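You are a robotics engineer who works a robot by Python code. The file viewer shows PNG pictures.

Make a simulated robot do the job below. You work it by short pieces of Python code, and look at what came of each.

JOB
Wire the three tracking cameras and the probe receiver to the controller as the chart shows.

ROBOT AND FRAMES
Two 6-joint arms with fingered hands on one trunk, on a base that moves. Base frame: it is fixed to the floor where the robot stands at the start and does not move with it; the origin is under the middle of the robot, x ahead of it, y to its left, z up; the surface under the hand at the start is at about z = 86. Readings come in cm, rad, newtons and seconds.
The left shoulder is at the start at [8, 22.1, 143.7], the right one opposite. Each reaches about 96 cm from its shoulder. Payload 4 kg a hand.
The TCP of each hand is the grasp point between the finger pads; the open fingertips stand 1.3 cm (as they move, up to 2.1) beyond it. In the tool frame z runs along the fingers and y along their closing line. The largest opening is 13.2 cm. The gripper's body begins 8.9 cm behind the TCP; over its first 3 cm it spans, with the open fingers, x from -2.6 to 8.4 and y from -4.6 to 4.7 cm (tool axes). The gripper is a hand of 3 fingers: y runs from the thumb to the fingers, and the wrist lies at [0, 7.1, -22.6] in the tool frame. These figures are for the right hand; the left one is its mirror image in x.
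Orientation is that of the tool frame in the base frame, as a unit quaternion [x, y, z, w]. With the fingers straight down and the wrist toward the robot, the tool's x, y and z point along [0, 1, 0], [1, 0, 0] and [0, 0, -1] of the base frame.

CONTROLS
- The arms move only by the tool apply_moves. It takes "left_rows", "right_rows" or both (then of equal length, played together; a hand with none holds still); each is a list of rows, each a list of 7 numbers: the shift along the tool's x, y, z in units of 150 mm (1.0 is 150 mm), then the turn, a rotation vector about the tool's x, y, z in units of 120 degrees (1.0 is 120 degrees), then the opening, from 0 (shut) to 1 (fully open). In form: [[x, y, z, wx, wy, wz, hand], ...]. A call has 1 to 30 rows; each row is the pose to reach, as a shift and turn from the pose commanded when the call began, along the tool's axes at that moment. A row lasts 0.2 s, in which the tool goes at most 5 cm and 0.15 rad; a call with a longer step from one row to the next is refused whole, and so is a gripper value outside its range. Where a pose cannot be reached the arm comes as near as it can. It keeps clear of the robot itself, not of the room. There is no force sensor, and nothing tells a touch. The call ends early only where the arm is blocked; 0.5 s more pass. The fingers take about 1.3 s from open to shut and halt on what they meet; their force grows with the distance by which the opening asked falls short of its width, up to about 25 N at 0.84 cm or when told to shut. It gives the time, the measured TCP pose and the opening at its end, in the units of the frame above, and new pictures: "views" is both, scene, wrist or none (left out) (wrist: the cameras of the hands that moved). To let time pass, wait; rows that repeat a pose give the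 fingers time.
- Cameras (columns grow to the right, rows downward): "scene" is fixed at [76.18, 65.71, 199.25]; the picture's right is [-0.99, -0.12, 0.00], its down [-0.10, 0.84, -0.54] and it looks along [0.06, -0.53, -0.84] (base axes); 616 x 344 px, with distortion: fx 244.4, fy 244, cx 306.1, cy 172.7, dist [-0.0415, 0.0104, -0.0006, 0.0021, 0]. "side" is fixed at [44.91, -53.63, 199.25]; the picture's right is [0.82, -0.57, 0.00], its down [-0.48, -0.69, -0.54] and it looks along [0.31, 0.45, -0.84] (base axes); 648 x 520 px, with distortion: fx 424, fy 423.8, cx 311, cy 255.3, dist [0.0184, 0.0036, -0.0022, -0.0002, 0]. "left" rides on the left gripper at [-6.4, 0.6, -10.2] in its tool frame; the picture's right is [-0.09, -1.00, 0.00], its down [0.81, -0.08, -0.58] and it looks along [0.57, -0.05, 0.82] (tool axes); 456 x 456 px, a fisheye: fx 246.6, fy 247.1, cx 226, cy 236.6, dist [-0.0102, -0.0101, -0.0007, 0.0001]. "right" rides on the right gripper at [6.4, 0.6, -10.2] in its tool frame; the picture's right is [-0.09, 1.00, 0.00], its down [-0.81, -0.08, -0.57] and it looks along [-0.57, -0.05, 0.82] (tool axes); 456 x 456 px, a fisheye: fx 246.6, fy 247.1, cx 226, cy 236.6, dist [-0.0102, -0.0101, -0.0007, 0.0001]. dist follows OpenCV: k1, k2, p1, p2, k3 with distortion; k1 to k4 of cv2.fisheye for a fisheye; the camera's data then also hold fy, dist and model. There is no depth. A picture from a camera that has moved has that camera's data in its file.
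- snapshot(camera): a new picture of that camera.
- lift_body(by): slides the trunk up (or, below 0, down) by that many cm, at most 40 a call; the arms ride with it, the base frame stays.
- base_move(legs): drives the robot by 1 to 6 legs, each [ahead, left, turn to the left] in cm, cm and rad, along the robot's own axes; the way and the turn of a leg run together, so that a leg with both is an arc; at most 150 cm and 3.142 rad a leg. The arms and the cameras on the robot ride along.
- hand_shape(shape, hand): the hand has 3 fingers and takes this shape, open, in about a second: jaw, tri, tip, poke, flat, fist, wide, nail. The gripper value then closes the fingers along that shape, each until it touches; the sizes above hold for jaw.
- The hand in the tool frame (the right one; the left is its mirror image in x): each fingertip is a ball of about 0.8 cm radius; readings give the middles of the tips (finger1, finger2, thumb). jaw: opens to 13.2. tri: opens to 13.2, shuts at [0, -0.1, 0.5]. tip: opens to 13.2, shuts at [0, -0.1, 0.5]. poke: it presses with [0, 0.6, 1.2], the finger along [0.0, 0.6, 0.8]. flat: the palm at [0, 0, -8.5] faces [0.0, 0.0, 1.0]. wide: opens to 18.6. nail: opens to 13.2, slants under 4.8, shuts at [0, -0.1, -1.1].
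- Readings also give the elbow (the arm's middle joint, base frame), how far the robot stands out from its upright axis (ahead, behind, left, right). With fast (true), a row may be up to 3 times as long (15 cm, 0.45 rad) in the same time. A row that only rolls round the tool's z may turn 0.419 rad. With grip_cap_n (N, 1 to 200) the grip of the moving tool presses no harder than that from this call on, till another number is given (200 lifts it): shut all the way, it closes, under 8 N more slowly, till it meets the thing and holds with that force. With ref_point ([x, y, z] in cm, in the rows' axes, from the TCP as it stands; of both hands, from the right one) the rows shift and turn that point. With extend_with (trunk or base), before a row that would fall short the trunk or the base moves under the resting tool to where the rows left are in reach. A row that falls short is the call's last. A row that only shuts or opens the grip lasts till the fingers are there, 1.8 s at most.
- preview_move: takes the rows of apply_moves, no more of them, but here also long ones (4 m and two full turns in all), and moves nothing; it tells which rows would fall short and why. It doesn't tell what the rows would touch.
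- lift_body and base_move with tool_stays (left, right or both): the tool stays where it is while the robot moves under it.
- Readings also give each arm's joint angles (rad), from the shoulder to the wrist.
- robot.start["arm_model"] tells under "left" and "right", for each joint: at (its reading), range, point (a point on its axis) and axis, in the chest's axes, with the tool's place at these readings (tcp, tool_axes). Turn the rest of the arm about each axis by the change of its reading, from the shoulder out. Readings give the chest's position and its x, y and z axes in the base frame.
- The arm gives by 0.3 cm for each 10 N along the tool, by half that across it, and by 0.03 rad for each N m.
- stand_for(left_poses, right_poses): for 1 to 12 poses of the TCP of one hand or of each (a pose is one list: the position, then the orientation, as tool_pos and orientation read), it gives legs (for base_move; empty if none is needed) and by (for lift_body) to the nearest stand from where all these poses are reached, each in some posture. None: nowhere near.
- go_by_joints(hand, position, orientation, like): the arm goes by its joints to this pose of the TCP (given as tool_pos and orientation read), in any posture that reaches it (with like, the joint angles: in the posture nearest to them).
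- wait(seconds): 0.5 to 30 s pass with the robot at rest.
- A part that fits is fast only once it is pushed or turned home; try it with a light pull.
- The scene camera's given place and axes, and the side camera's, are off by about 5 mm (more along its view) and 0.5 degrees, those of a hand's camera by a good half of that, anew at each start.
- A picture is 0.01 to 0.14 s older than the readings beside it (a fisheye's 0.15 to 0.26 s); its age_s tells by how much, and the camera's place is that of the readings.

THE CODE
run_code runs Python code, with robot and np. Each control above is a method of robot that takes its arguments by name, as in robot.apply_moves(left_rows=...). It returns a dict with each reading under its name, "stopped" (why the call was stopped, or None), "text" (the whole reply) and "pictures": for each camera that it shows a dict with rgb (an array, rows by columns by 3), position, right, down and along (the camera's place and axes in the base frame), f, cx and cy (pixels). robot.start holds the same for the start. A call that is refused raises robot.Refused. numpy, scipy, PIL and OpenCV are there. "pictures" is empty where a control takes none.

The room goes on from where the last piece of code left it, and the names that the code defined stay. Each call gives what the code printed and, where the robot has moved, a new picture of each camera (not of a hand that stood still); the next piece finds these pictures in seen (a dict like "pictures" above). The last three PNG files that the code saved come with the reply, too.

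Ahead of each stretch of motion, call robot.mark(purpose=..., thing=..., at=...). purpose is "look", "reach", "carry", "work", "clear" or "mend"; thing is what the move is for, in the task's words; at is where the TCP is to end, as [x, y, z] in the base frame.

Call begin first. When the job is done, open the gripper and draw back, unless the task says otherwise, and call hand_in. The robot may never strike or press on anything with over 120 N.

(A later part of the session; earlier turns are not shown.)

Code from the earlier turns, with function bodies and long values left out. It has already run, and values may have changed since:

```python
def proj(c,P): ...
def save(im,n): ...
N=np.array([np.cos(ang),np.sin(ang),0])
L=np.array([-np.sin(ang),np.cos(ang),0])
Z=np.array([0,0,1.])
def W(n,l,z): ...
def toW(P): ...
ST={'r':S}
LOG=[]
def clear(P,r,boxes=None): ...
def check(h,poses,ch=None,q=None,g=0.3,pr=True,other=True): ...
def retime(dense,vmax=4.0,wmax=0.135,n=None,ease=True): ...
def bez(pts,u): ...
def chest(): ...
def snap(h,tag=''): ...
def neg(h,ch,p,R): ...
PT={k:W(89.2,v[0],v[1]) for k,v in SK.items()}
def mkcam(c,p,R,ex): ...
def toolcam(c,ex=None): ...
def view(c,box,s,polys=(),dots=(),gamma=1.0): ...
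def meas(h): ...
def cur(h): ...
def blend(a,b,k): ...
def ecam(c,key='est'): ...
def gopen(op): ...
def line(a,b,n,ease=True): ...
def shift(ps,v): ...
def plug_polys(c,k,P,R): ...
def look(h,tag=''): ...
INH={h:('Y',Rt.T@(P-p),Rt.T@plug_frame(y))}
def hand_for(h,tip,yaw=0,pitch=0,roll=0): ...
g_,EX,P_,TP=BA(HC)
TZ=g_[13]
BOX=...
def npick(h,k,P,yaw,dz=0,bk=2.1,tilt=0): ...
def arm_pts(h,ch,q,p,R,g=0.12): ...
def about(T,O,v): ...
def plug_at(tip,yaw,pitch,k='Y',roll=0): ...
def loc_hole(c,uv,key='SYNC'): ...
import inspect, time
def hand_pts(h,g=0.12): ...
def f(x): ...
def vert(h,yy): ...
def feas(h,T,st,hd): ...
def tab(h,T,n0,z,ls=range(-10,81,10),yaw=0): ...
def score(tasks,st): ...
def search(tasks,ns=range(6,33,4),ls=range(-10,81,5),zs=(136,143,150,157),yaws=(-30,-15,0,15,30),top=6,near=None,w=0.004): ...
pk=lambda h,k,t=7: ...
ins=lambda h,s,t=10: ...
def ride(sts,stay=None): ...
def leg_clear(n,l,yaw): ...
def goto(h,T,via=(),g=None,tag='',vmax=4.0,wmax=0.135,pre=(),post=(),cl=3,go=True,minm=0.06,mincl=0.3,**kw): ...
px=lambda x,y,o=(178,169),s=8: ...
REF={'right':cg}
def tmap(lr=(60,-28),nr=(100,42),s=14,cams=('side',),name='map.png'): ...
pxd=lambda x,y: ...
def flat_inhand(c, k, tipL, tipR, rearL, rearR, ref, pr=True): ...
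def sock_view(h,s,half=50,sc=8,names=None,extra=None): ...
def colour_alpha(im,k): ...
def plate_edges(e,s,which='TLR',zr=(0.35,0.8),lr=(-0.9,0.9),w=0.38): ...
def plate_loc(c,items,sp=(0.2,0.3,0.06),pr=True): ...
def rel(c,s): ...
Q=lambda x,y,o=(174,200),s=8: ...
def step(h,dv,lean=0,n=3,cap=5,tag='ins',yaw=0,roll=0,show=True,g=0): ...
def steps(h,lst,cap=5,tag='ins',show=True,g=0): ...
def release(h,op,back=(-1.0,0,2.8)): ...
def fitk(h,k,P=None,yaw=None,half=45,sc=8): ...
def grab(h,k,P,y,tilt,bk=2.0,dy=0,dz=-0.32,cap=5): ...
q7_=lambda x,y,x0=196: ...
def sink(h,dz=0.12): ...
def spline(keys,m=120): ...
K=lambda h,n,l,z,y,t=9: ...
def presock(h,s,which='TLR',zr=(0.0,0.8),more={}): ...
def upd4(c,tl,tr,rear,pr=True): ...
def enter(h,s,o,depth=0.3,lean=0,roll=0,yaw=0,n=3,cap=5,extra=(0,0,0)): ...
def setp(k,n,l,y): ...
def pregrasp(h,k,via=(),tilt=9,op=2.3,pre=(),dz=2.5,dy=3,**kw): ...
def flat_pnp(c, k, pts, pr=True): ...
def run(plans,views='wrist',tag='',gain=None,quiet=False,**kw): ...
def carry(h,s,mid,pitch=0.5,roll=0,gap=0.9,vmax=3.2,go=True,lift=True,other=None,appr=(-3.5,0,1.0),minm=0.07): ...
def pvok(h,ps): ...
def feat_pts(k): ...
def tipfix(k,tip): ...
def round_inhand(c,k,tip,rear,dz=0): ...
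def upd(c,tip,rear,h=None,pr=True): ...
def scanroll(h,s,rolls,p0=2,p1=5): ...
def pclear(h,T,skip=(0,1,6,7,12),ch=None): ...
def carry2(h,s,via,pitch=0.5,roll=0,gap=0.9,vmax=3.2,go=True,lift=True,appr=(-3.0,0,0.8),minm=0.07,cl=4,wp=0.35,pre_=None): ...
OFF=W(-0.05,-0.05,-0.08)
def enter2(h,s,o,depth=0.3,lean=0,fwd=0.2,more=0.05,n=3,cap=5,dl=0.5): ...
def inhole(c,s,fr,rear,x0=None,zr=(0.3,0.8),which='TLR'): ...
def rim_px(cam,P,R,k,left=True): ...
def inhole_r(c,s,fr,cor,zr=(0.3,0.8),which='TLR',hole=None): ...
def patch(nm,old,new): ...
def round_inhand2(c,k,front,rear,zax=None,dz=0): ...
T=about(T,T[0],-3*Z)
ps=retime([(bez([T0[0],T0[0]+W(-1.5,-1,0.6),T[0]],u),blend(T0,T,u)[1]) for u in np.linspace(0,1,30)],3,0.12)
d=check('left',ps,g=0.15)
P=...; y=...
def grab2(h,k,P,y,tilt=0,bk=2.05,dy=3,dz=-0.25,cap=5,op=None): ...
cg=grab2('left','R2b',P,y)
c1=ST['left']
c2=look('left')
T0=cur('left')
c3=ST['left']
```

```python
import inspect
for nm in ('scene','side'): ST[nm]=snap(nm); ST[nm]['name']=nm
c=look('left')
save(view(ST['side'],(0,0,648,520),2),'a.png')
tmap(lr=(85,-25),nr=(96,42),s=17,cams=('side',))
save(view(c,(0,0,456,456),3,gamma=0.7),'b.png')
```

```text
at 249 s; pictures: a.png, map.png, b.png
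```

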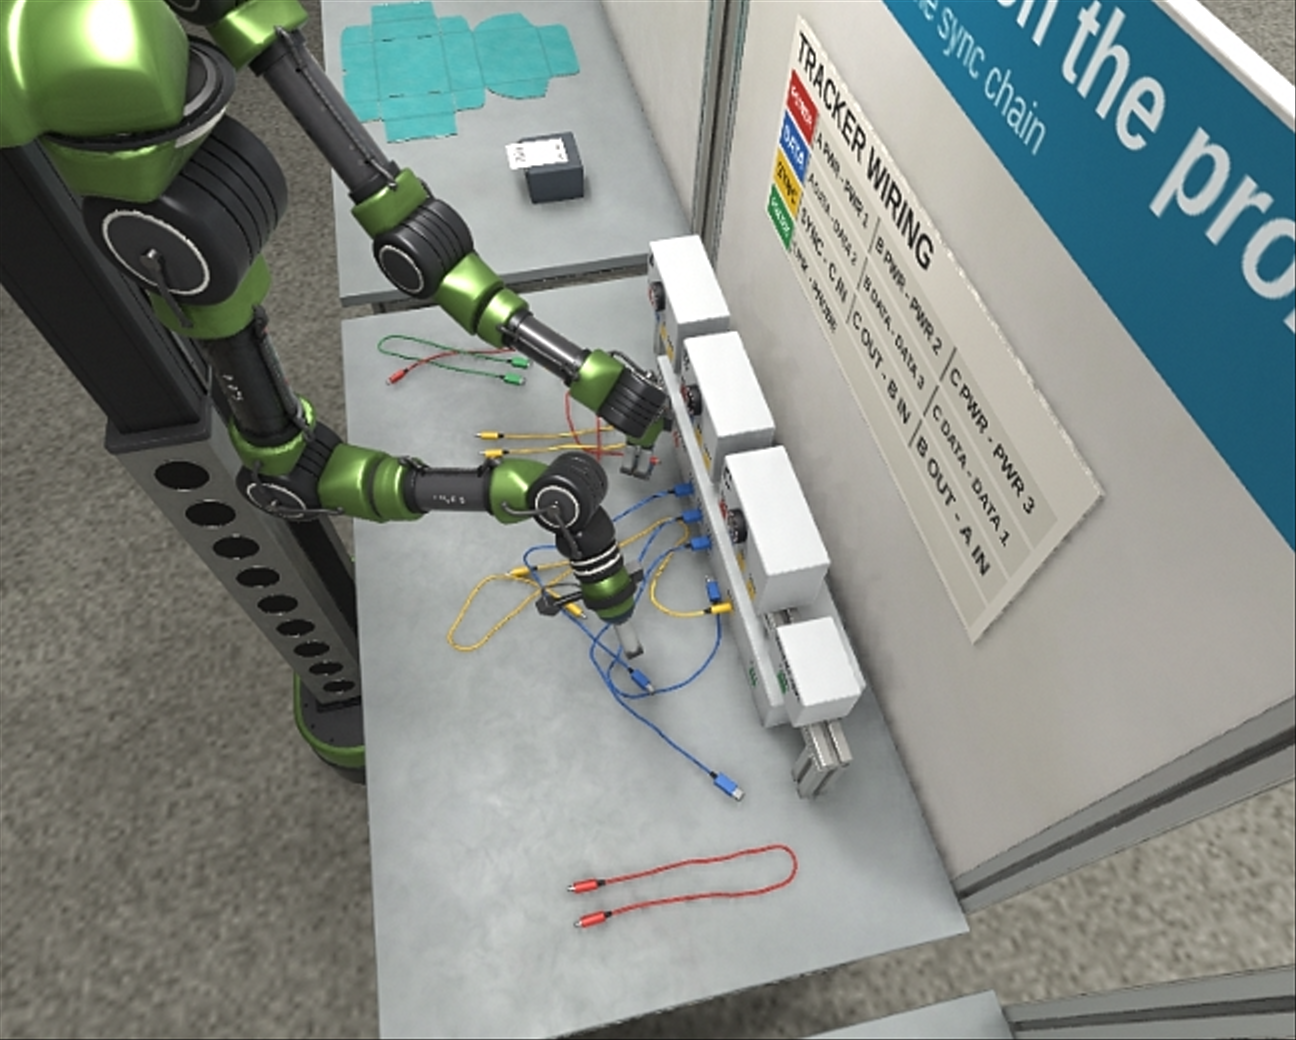

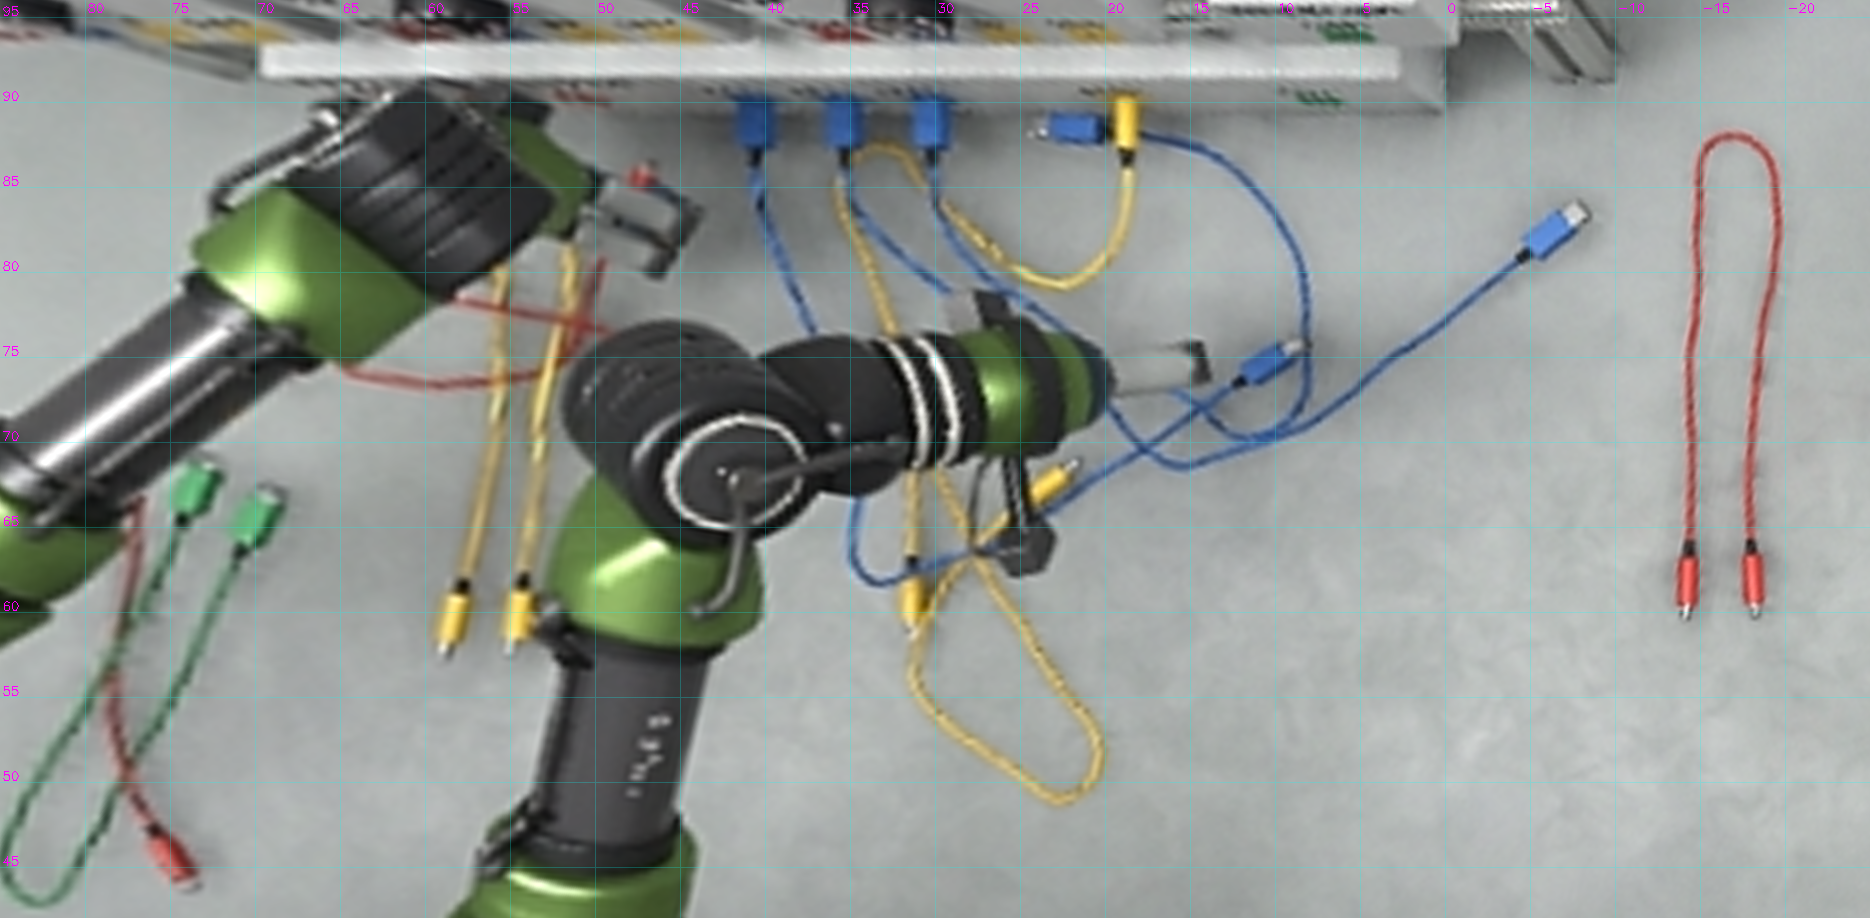

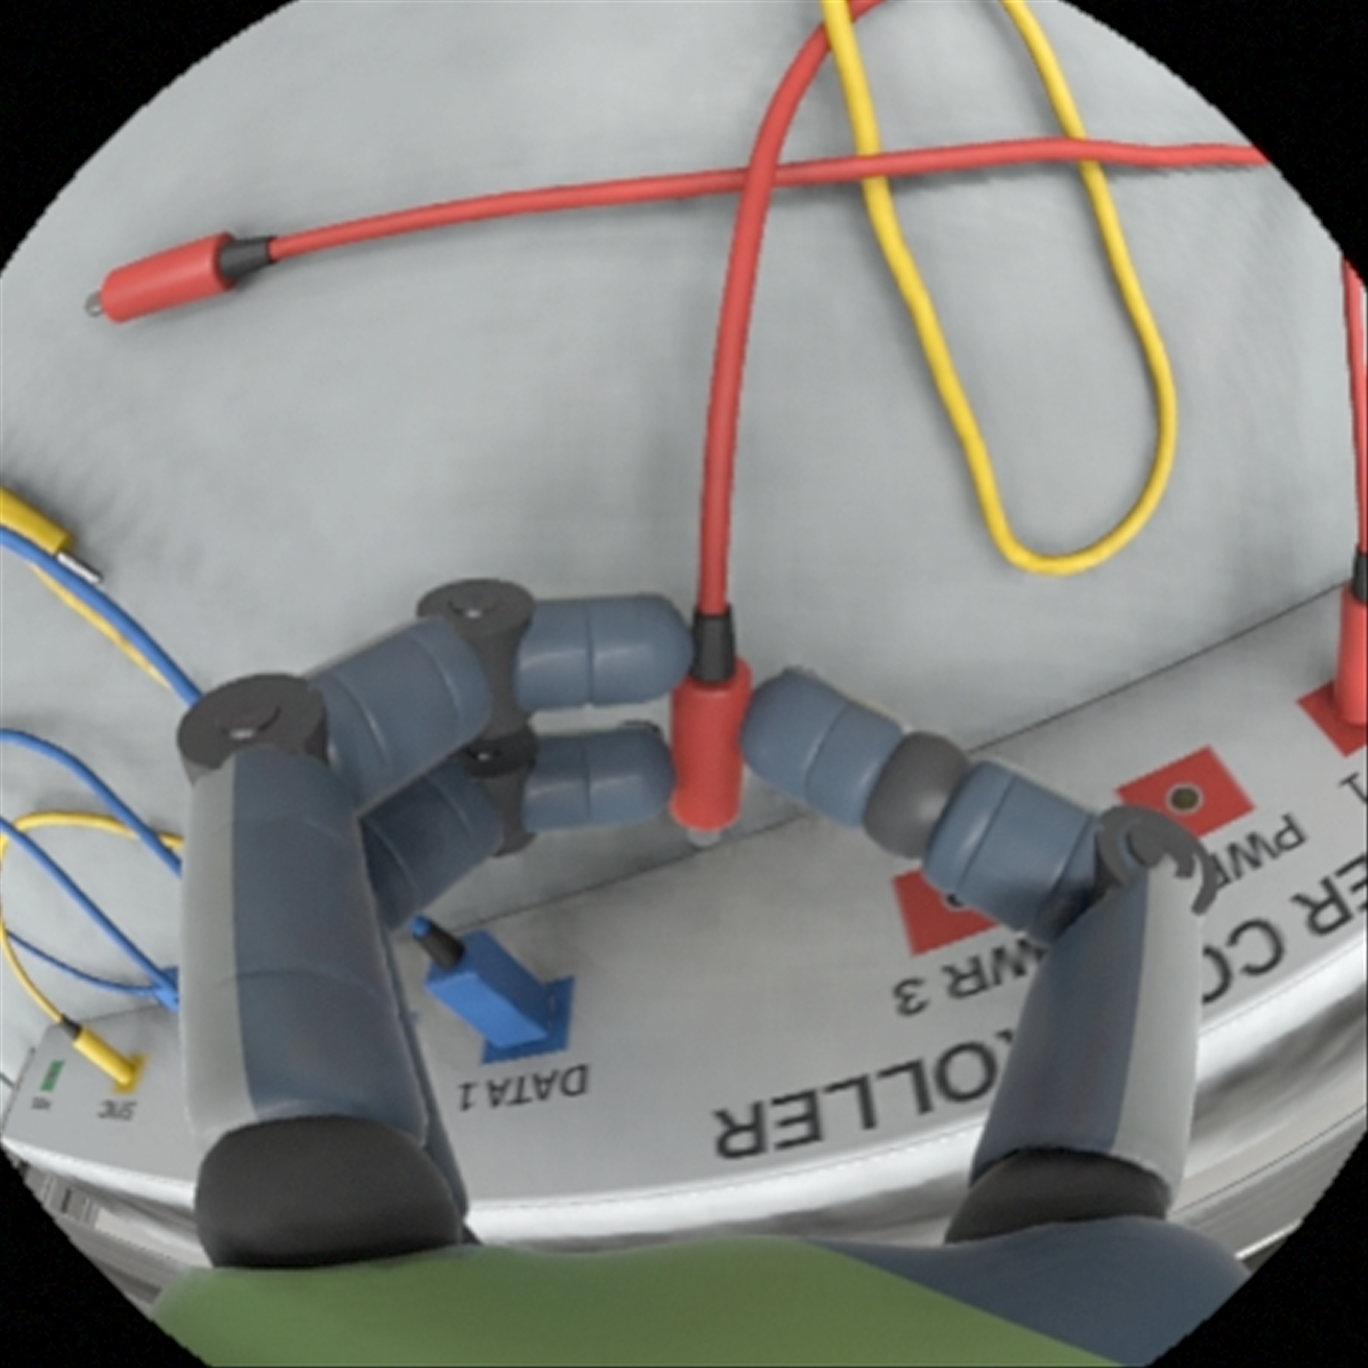

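```python
h='left'; cg=REF[h]
INH[h]=round_inhand2(cg,'R',q7_(770,546),q7_(790,203))
c=ST[h]; c['meas']=meas(h)
upd(c,q7_(758,575),q7_(779,197)); sink(h,0.1)
k,Pt,Rp=INH[h]; print(Pt,Rp[:,0])
save(np.hstack([view(c,(196,200,266,305),7,gamma=0.6),view(c,(196,200,266,305),7,gamma=0.6,polys=plug_polys(toolcam(c),k,Pt,Rp))]),'d1.png')
scanroll(h,'P3',[-6,-10,-13,-16],6.3,3)
scanroll(h,'P3',[-6,-10,-13,-16],4,3)
carry(h,'P3',[],pitch=6,roll=-13,gap=0.8,vmax=1.2,go=False,lift=False,appr=(-1.0,-0.4,0.1))
```

```text
len 2.75 mid [ 0.67 -0.18 -0.95] front [ 2.03 -0.28 -0.96] dir [ 0.998 -0.069 -0.003]
in hand: fwd -0.08 left -0.06 yaw 0.4 pitch -1.6
[ 0.67447836 -0.12922734 -0.83151486] [ 0.99683171 -0.0755398   0.02490534]
-6 (-0.0, 1, 24, 0.4) (-1.1, 5, 28, 0.41)
-10 (-0.1, 1, 24, 0.42) (-0.9, 1, 24, 0.42)
-13 (-0.1, 1, 24, 0.45) (-0.9, 1, 25, 0.44)
-16 (-0.1, 1, 24, 0.47) (-0.9, 1, 25, 0.46)
-6 (-0.5, 1, 24, 0.39) (-1.1, 5, 28, 0.41)
-10 (-0.5, 1, 24, 0.41) (-0.9, 1, 24, 0.42)
-13 (-0.5, 1, 24, 0.43) (-0.9, 1, 25, 0.44)
-16 (-0.5, 1, 24, 0.45) (-0.9, 1, 25, 0.46)
left {'n': 8, 'marg': np.float64(0.41), 'at': 5, 'jstep': np.float64(0.07), 'clear': (0.6, 1, 24), 'cat': 7, 'other': np.float64(12.2), 'qend': [-0.63, 0.41, 1.01, -0.48, -1.58, -0.94]}
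at face (-0.2, 1, 24, 0.44) lean 7.3
NOT RUN [([83.0, 46.0, 89.0], 0.47), ([84.0, 46.0, 89.0], 0.44), ([84.0, 47.0, 89.0], 0.41), ([85.0, 48.0, 89.0], 0.42)]
at 249 s; pictures: d1.png
```

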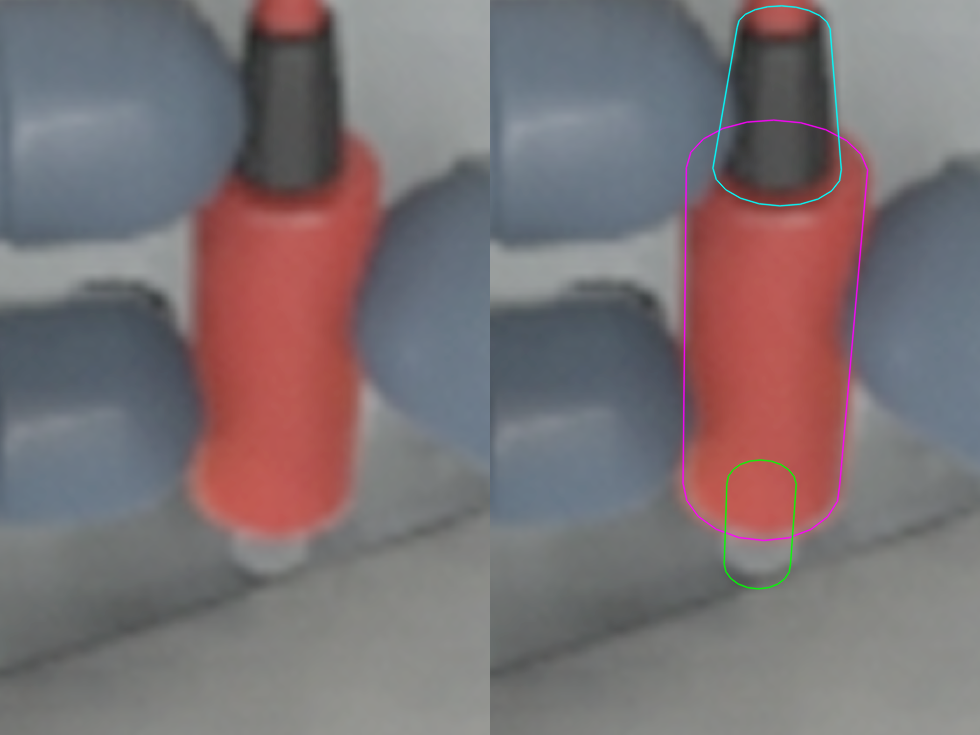

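```python
for ro in (0,-3,-6,-9):
    T=hand_for(h,PT['P3']-OFF,0,6.3,ro); G=T[0]+T[1]@(Pt-Rp[:,0]*Pt[0]/Rp[0,0]); Th=shift(about(T,G,-3*L),W(1.2,0,0.45))
    def pc(T,bx):
        q=neg(h,chest(),*T); P,r=arm_pts(h,chest(),q,*T,0.03); m=np.ones(len(r),bool); m[[0,1,6,7,12]]=False; c=clear(P[m],r[m],[BOX[bx]]); return c[0],int(np.nonzero(m)[0][c[2]])
    print(ro,pc(T,1),pc(T,5),'|',pc(Th,1),pc(Th,5),np.degrees(np.arcsin(Th[1][:,2]@N)).round(1))
```

```text
0 (-0.1, 24) (-0.8, 36) | (-0.7, 24) (-0.7, 36) 10.7
-3 (-0.1, 24) (-0.3, 36) | (-0.7, 24) (-0.1, 36) 10.7
-6 (-0.1, 24) (0.5, 36) | (-0.7, 24) (0.7, 36) 10.7
-9 (-0.1, 24) (1.2, 28) | (-0.7, 24) (1.3, 28) 10.6
at 249 s; pictures: none, as the robot has not moved
```

```python
for c in LOG:
    if c.get('name') in('left','right') and 'meas' in c and toW(c['meas'][0])[0]>86.2:
        hh=c['name']; T=c['meas']; q=neg(hh,chest(),*T)
        if q is None: 
            continue
        P,r=arm_pts(hh,chest(),q,*T,0.03); cl=[clear(P[[i]],r[[i]],[BOX[1]])[0] for i in (24,25)]
        print(hh,c.get('tag'),toW(T[0]).round(2),'lean %.1f'%np.degrees(np.arcsin(T[1][:,2]@N)),cl,'err',toW(c['meas'][0]-c['est'][0]).round(2))
```

```text
right enter [86.3  17.65 88.06] lean 13.0 [1.3, 1.5] err [-0.04  0.07 -0.08]
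right enter2 [86.29 17.53 88.2 ] lean 12.6 [1.2, 1.4] err [-0.5  -0.04 -0.34]
right enter3 [86.22 17.27 88.37] lean 5.9 [-0.1, -0.1] err [-0.44  0.02 -0.17]
right push [86.22 17.36 88.84] lean 5.6 [-0.2, -0.1] err [-0.72  0.07 -0.22]
right push [86.23 17.35 88.8 ] lean 9.7 [0.7, 0.8] err [-0.62  0.04 -0.25]
right push [86.41 17.3  89.15] lean 10.6 [0.7, 0.8] err [-0.54  0.12 -0.32]
right push [86.77 17.31 89.7 ] lean 11.7 [0.5, 0.7] err [-0.37  0.13 -0.15]
right push [87.05 17.33 89.58] lean 12.4 [0.4, 0.6] err [-0.64  0.15 -0.21]
right pull [86.83 17.35 89.63] lean 12.9 [0.7, 1.0] err [ 0.08  0.16 -0.09]
right pull [86.4  17.42 89.64] lean 13.1 [1.2, 1.5] err [ 0.01  0.23 -0.08]
right ins [86.73 28.23 88.93] lean 10.3 [0.3, 0.4] err [-0.76 -0.1  -0.09]
right ins [87.11 28.31 89.19] lean 11.2 [0.1, 0.3] err [-0.65 -0.02 -0.11]
right ins [87.02 28.29 89.38] lean 11.6 [0.3, 0.5] err [ 0.21 -0.04  0.13]
right ins [87.2  33.43 89.22] lean 10.6 [-0.1, 0.0] err [-0.51  0.05 -0.13]
right ins [87.09 33.31 89.24] lean 11.5 [0.2, 0.4] err [ 0.19 -0.07 -0.04]
right ins [86.64 38.3  89.15] lean 9.8 [0.3, 0.4] err [-0.45 -0.05 -0.16]
right ins [87.03 38.33 89.38] lean 11.8 [0.3, 0.5] err [ 0.22 -0.01  0.07]
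right ins [86.54 58.75 89.03] lean 8.0 [-0.0, 0.1] err [-0.5  -0.04 -0.3 ]
right ins [86.61 58.55 89.73] lean 8.6 [0.0, 0.2] err [-0.29 -0.01 -0.15]
right ins [87.09 58.6  89.76] lean 9.8 [-0.2, -0.0] err [-0.42  0.07 -0.21]
right ins [86.79 58.58 89.85] lean 11.0 [0.4, 0.6] err [0.03 0.05 0.03]
right  [86.69 58.58 89.72] lean 10.9 [0.4, 0.6] err [-0.06  0.05 -0.09]
at 249 s; pictures: none, as the robot has not moved
```

```python
ok=carry(h,'P3',[],pitch=6.0,roll=-7,gap=0.7,vmax=1.0,go=True,lift=False,appr=(-1.0,-0.4,0.1))
if ok: c=presock(h,'P3')
```

```text
left {'n': 8, 'marg': np.float64(0.36), 'at': 5, 'jstep': np.float64(0.08), 'clear': (0.5, 1, 24), 'cat': 7, 'other': np.float64(12.1), 'qend': [-0.67, 0.47, 0.91, -0.55, -1.62, -0.9]}
at face (-0.2, 1, 24, 0.4) lean 7.4
left W [85.87 48.29 88.93] err [0.03 0.02 0.11] [0.  0.1 0.1] open 0.79 [[-1.26, 1.17, -0.95], [1.22, 1.22, -1.09], [-0.03, -1.31, -1.32]] t 251.0
loc-cmd [-0.03  0.01 -0.08] loc-meas [-0.06 -0.02 -0.2 ] res {'T': 0.01, 'L': 0.03, 'R': 0.03}
tip-socket [-0.68  0.06 -0.01] yaw 0.0 pitch 5.9 roll -6.9 lean 7.3
at 251 s; pictures: scene, left, side, d1.png
```

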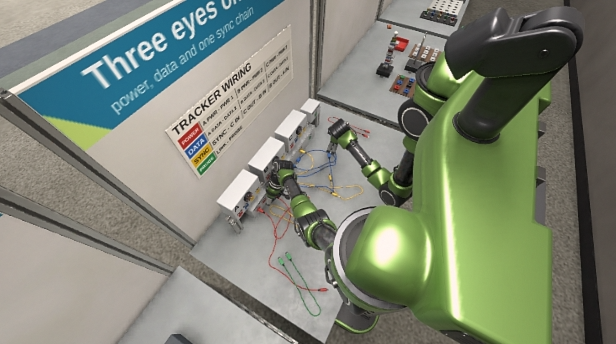

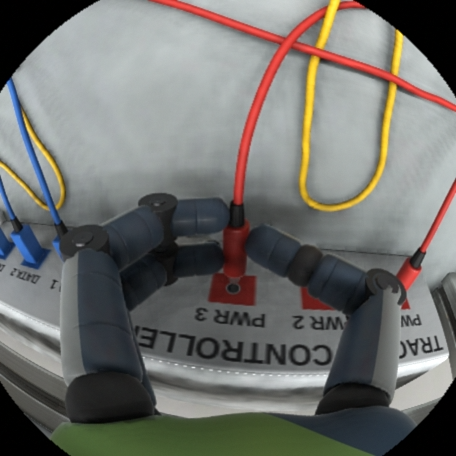

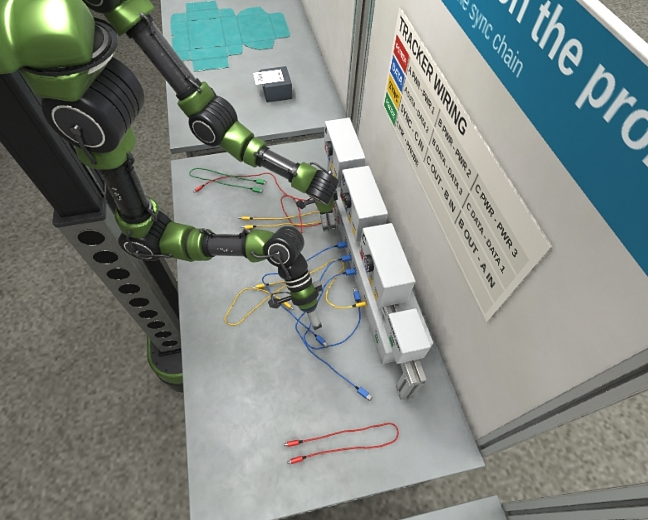

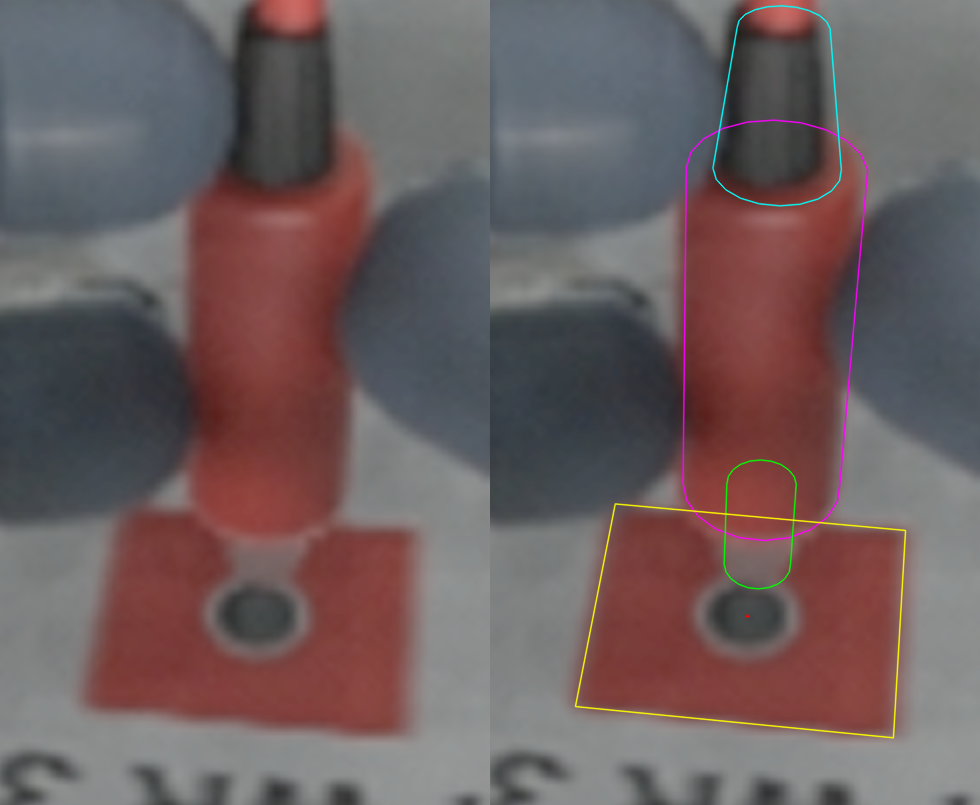

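```python
upd(c,q7_(262,579),q7_(282,190)); o=rel(c,'P3')
k,Pt,Rp=INH[h]
save(np.hstack([view(c,(196,200,266,305),7,gamma=0.6),view(c,(196,200,266,305),7,gamma=0.6,polys=plug_polys(toolcam(c),k,Pt,Rp))]),'d1.png')
```

```text
in hand: fwd -0.03 left -0.04 yaw -0.1 pitch 2.1
tip-socket [-0.72  0.02  0.1 ] yaw 0.2 pitch 8.0 roll -6.9 lean 7.3
at 251 s; pictures: d1.png
```

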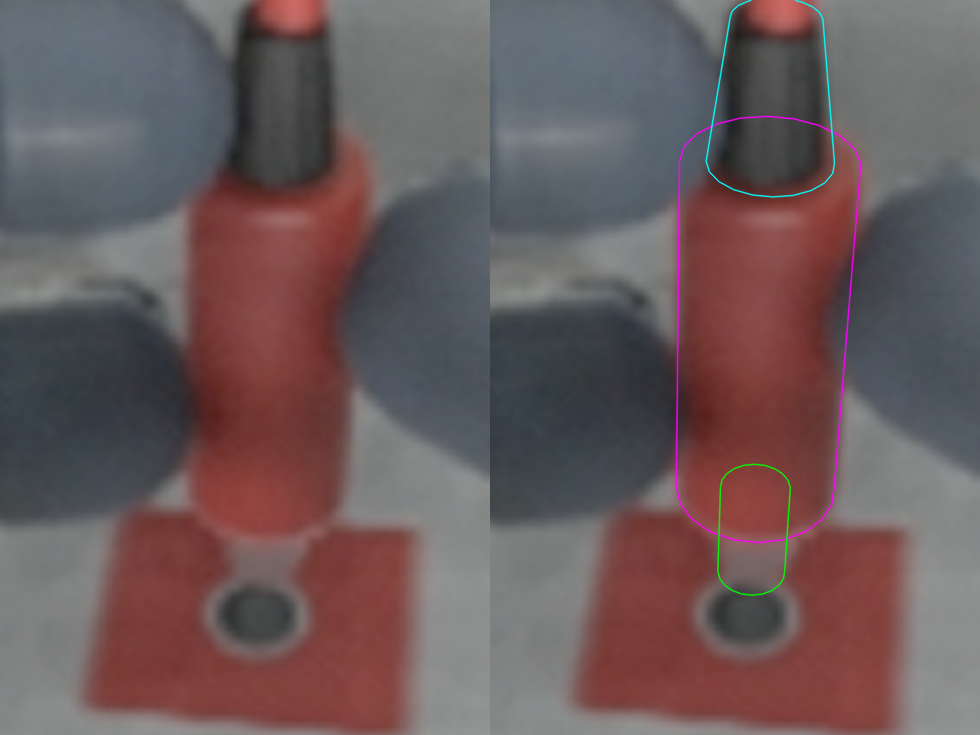

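```python
c=enter2(h,'P3',np.array([o[0],o[1],0.03]),depth=0.3,lean=0.5,fwd=0.25,more=0.15,n=3,dl=2.0)
```

```text
grip off axis [-0.01 -0.42]
clear (-0.4, 1, 24, 0.41) (-0.2, 1, 24, 0.41)
left W [86.83 48.36 89.27] err [-0.32  0.11 -0.07] [ 0.3  0.1 -0.1] open 0.77 [[-1.23, 1.08, -1.12], [1.13, 1.1, -1.04], [-0.03, -1.31, -1.32]] t 252.9
at 253 s; pictures: scene, left, side, d1.png
```

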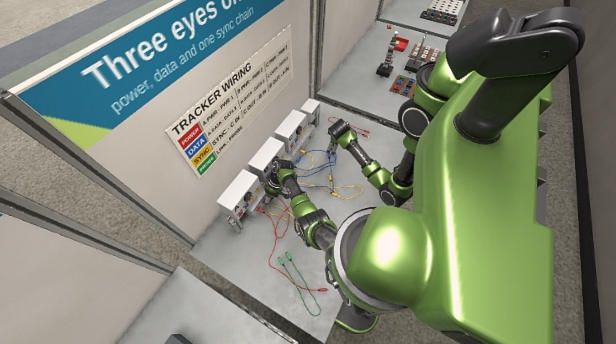

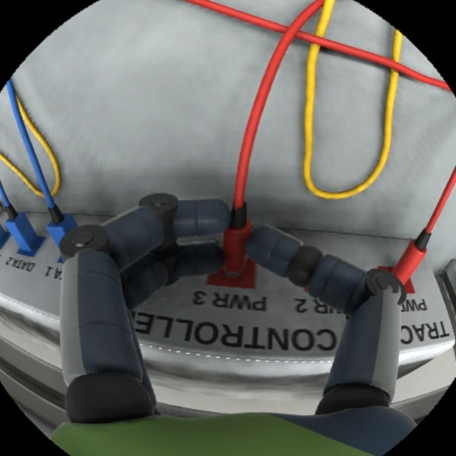

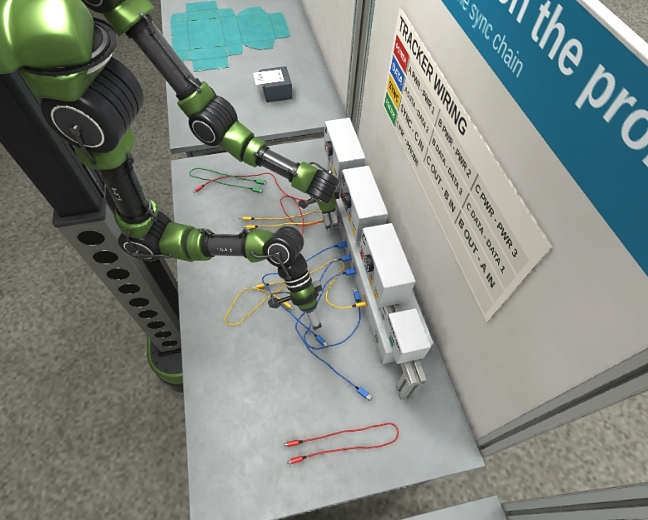

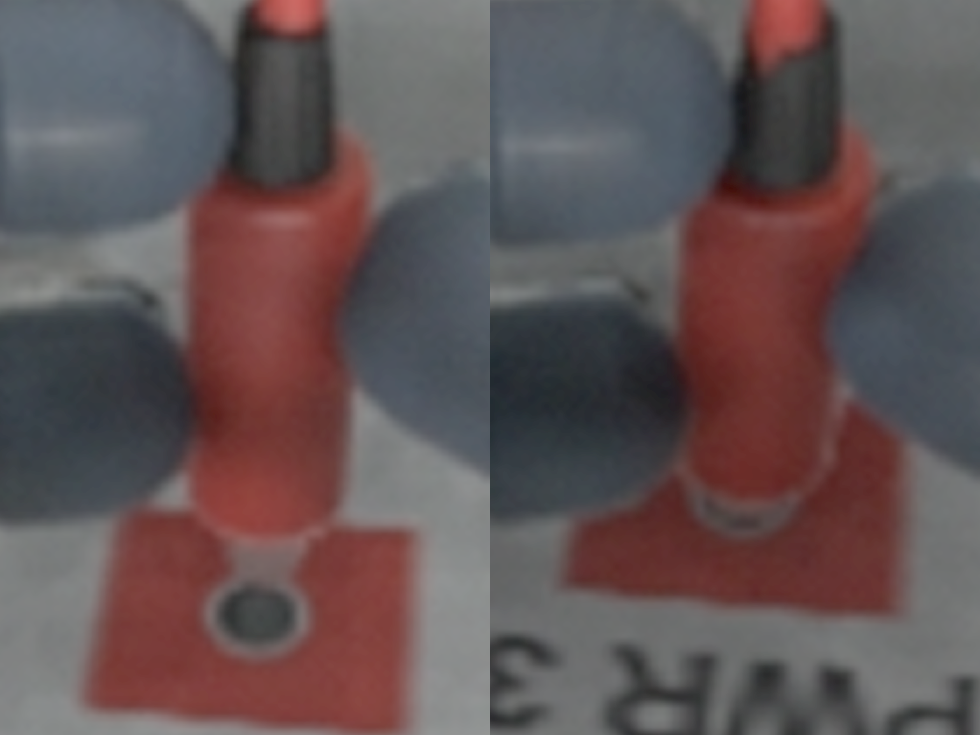

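```python
x=inhole(c,'P3',(745,499),(778,191))
x=inhole_r(c,'P3',(745,499),(866,148))
```

```text
loc-cmd [-0.38  0.12 -0.25] loc-meas [-0.06  0.01 -0.18] res {'T': 0.02, 'L': 0.05, 'R': 0.05}
gap 0.50 yaw -2.4 pitch 4.4 res [ 0.7  0.1 -0.1 -0. ] mid in tool [ 0.73 -0.09 -0.52] was [ 0.64 -0.08 -0.86] grip off axis [ 0.1  -0.19]
loc-cmd [-0.38  0.12 -0.25] loc-meas [-0.06  0.01 -0.18] res {'T': 0.02, 'L': 0.05, 'R': 0.05}
gap 0.68 yaw -6.4 pitch -2.3 res [ 0.7  0.  -0.1 -0. ] mid in tool [ 0.59 -0.2  -0.78] grip off axis [0.3  0.11]
at 253 s; pictures: d2.png
```

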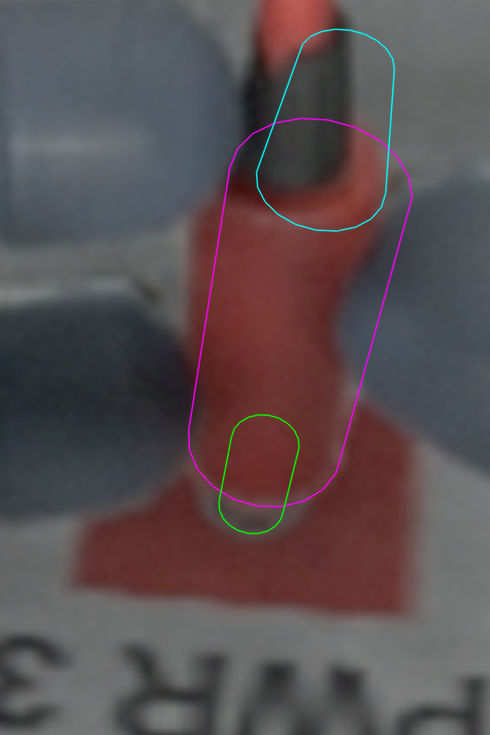

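```python
robot.mark(purpose='work',thing='press red power plug home in PWR 3',at=(cur(h)[0]+W(0.8,0,0.1)).tolist())
c=steps(h,[((0.3,-0.05,0.12),1.8,2),((0.5,0,0.0),1.2,3)])
```

```text
clear (-0.4, 1, 24, 0.44)
left W [87.72 48.27 89.48] err [-0.28  0.06  0.02] [0.3 0.4 0. ] open 0.76 [[-1.23, 1.08, -1.12], [1.22, 0.99, -0.98], [-0.03, -1.31, -1.32]] t 254.2
at 254 s; pictures: scene, left, side, d1.png
```

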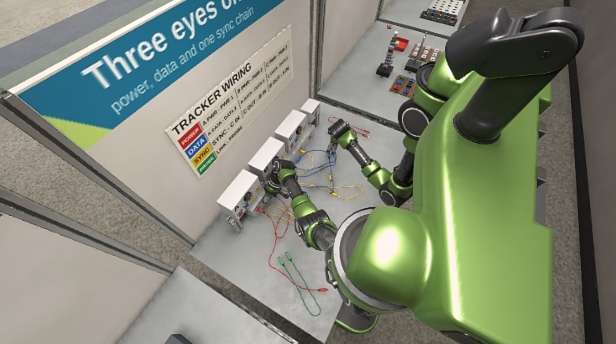

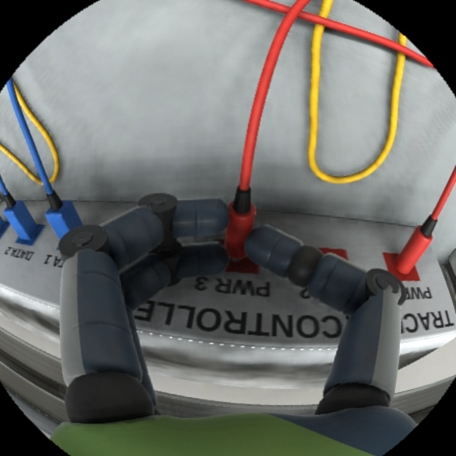

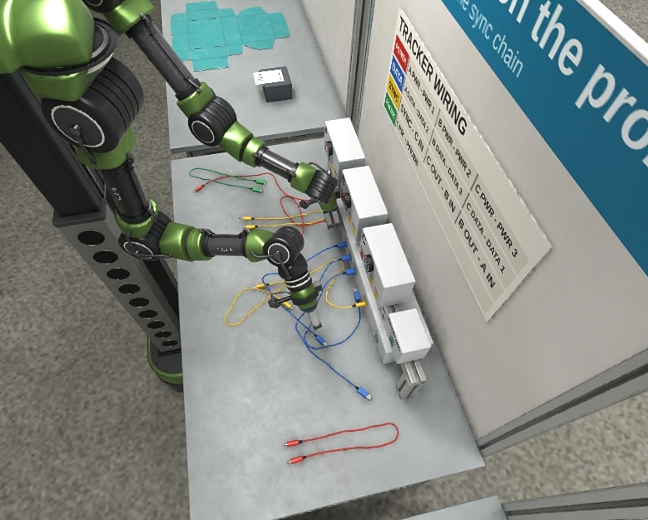

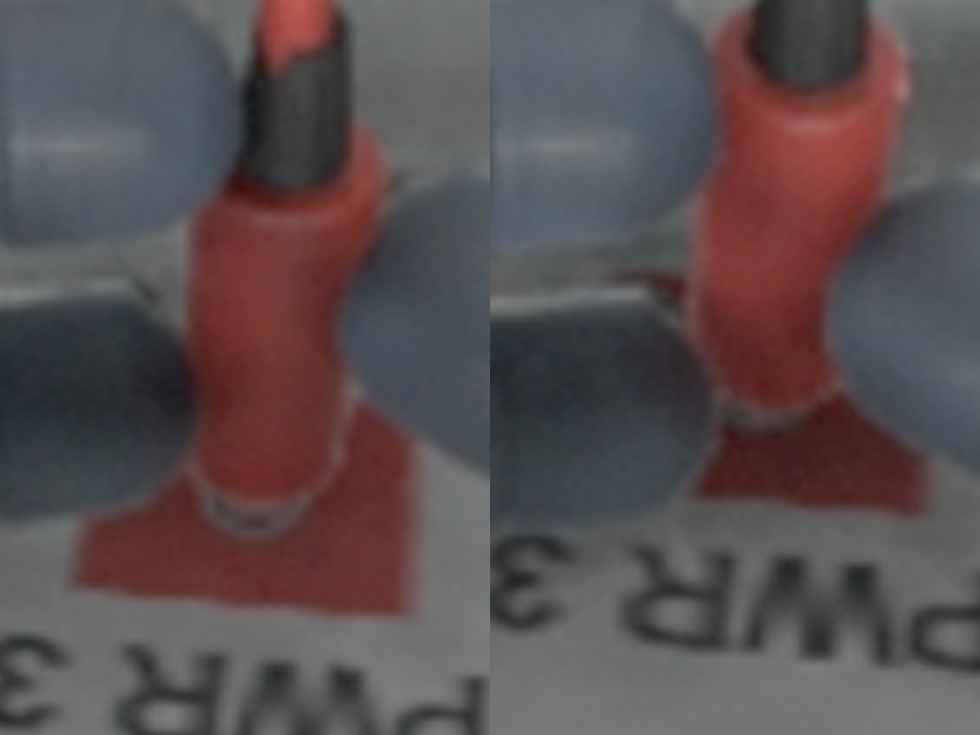

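```python
x=inhole(c,'P3',(772,410),(808,92),which='TR')
e=ecam(c,'loc')
save(view(c,(190,185,330,310),10,gamma=0.6),'a.png')
print(toW(cur(h)[0]),toW(c['loc'][0]))
```

```text
loc-cmd [-0.38 -0.78 -0.09] loc-meas [-0.11 -0.85 -0.11] res {'T': 0.0, 'R': -0.01}
gap 1.01 yaw 11.8 pitch -6.4 res [13.1 -3.8 -2.8  0.9] mid in tool [-0.51 -0.35 -0.93] was [ 0.64 -0.08 -0.86] grip off axis [-0.61  0.34]
[87.99413432 48.20242387 89.46456008] [87.61329759 47.4194793  89.37201807]
at 254 s; pictures: d2.png, a.png
```

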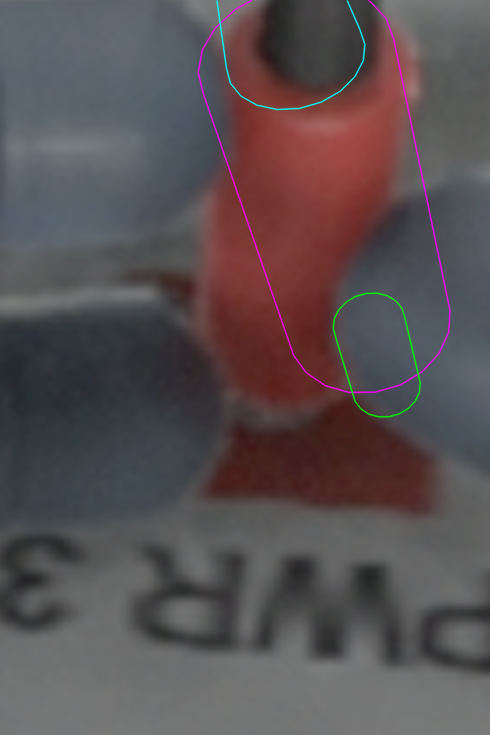

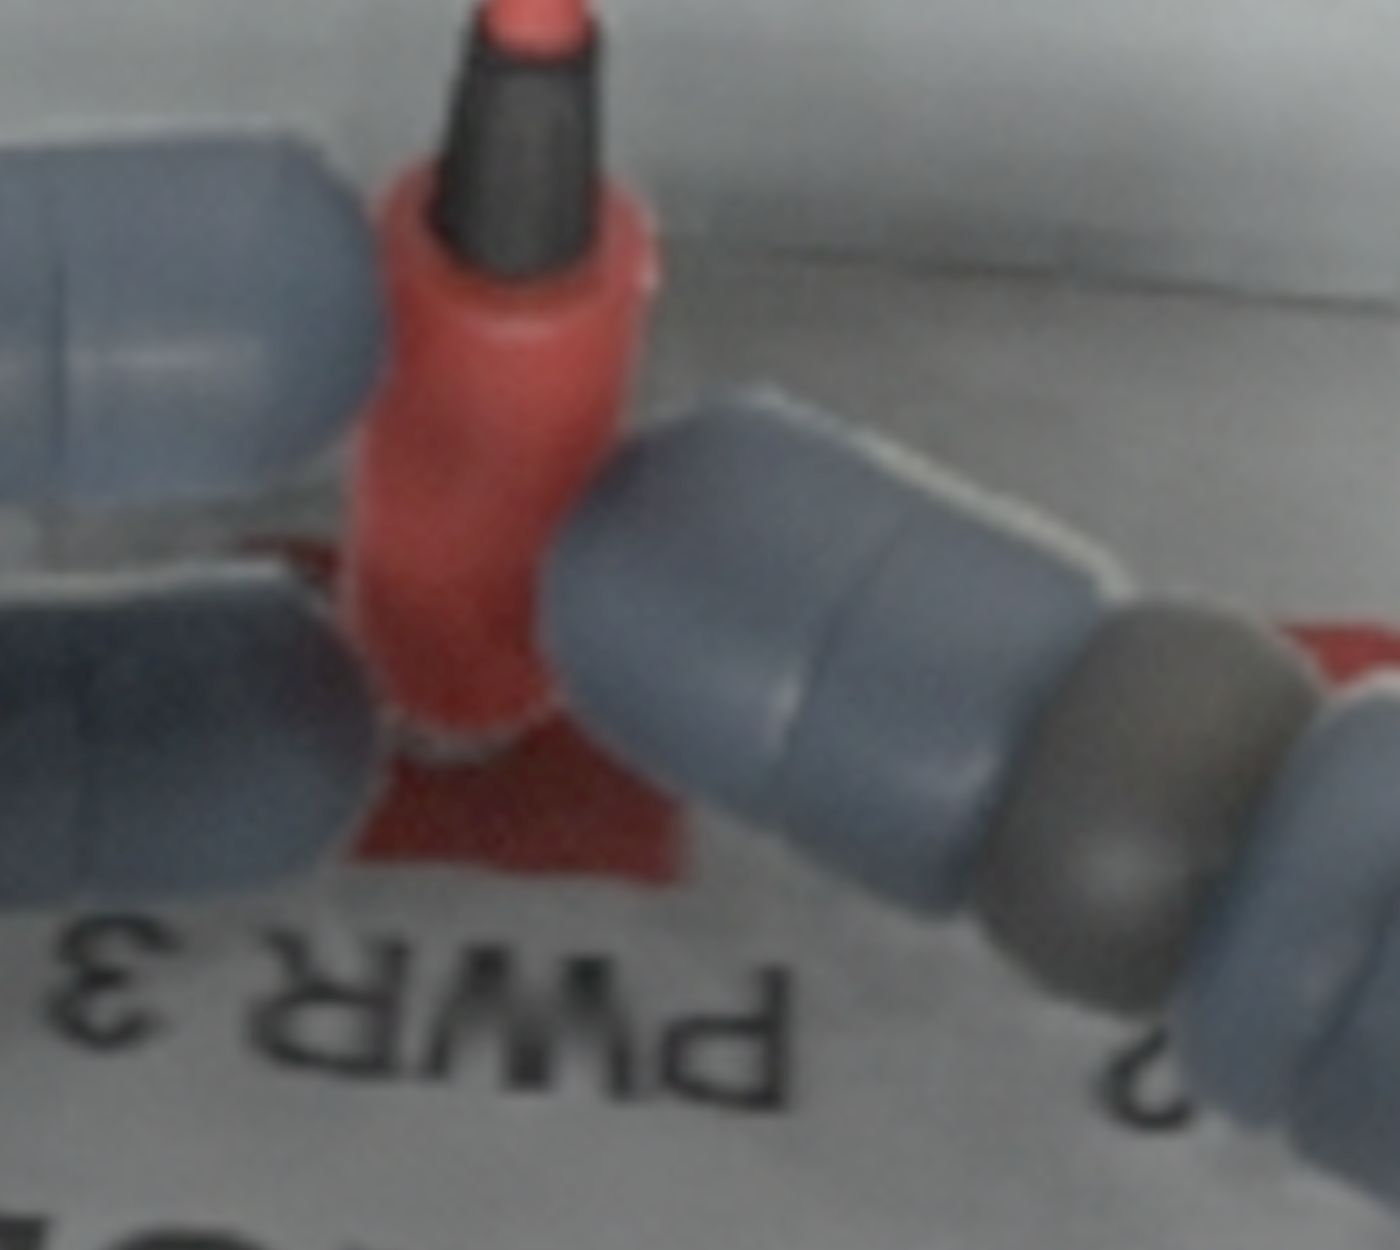

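```python
x=inhole(c,'P3',(776,410),(808,92),which='T')
e=ecam(c,'loc'); S=PT['P3']; print(proj(e,S+L*1.2+Z*1.2),'seen',(259.0,273.2))
```

```text
loc-cmd [-0.38 -0.02 -0.1 ] loc-meas [-0.1  -0.08 -0.12] res {'T': 0.0}
gap 0.33 yaw -1.7 pitch 4.3 res [ 0.7  0.1 -0.1 -0. ] mid in tool [ 0.02 -0.22 -0.4 ] was [ 0.64 -0.08 -0.86] grip off axis [ 0.07 -0.18]
[259.15499571 277.17015198] seen (259.0, 273.2)
at 254 s; pictures: d2.png
```

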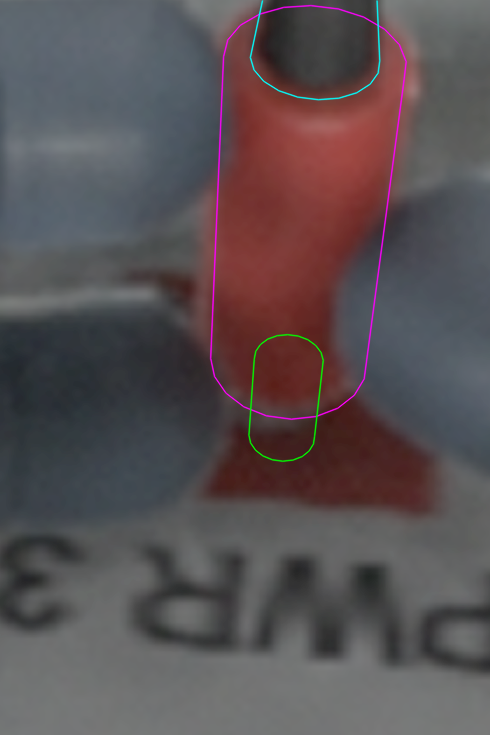

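```python
def plates(e,names):
    return [(proj(e,np.array([PT[s]+L*a*1.2+Z*b for a,b in((-1,-1),(-1,1),(1,1),(1,-1))]).reshape(-1,3)),(255,255,0)) for s in names]
em=mkcam(c,c['meas'][0]+W(-0.06,0.01,-0.18),c['loc'][1],EX[h])
base=[(proj(em,np.array([W(89.24,l,TZ) for l in np.linspace(35,62,20)])),(0,255,255))]
save(view(c,(0,170,456,350),4,gamma=0.6,polys=plates(em,['P1','P2','P3','D1','D2'])+base),'a.png')
```

```text
at 254 s; pictures: a.png
```

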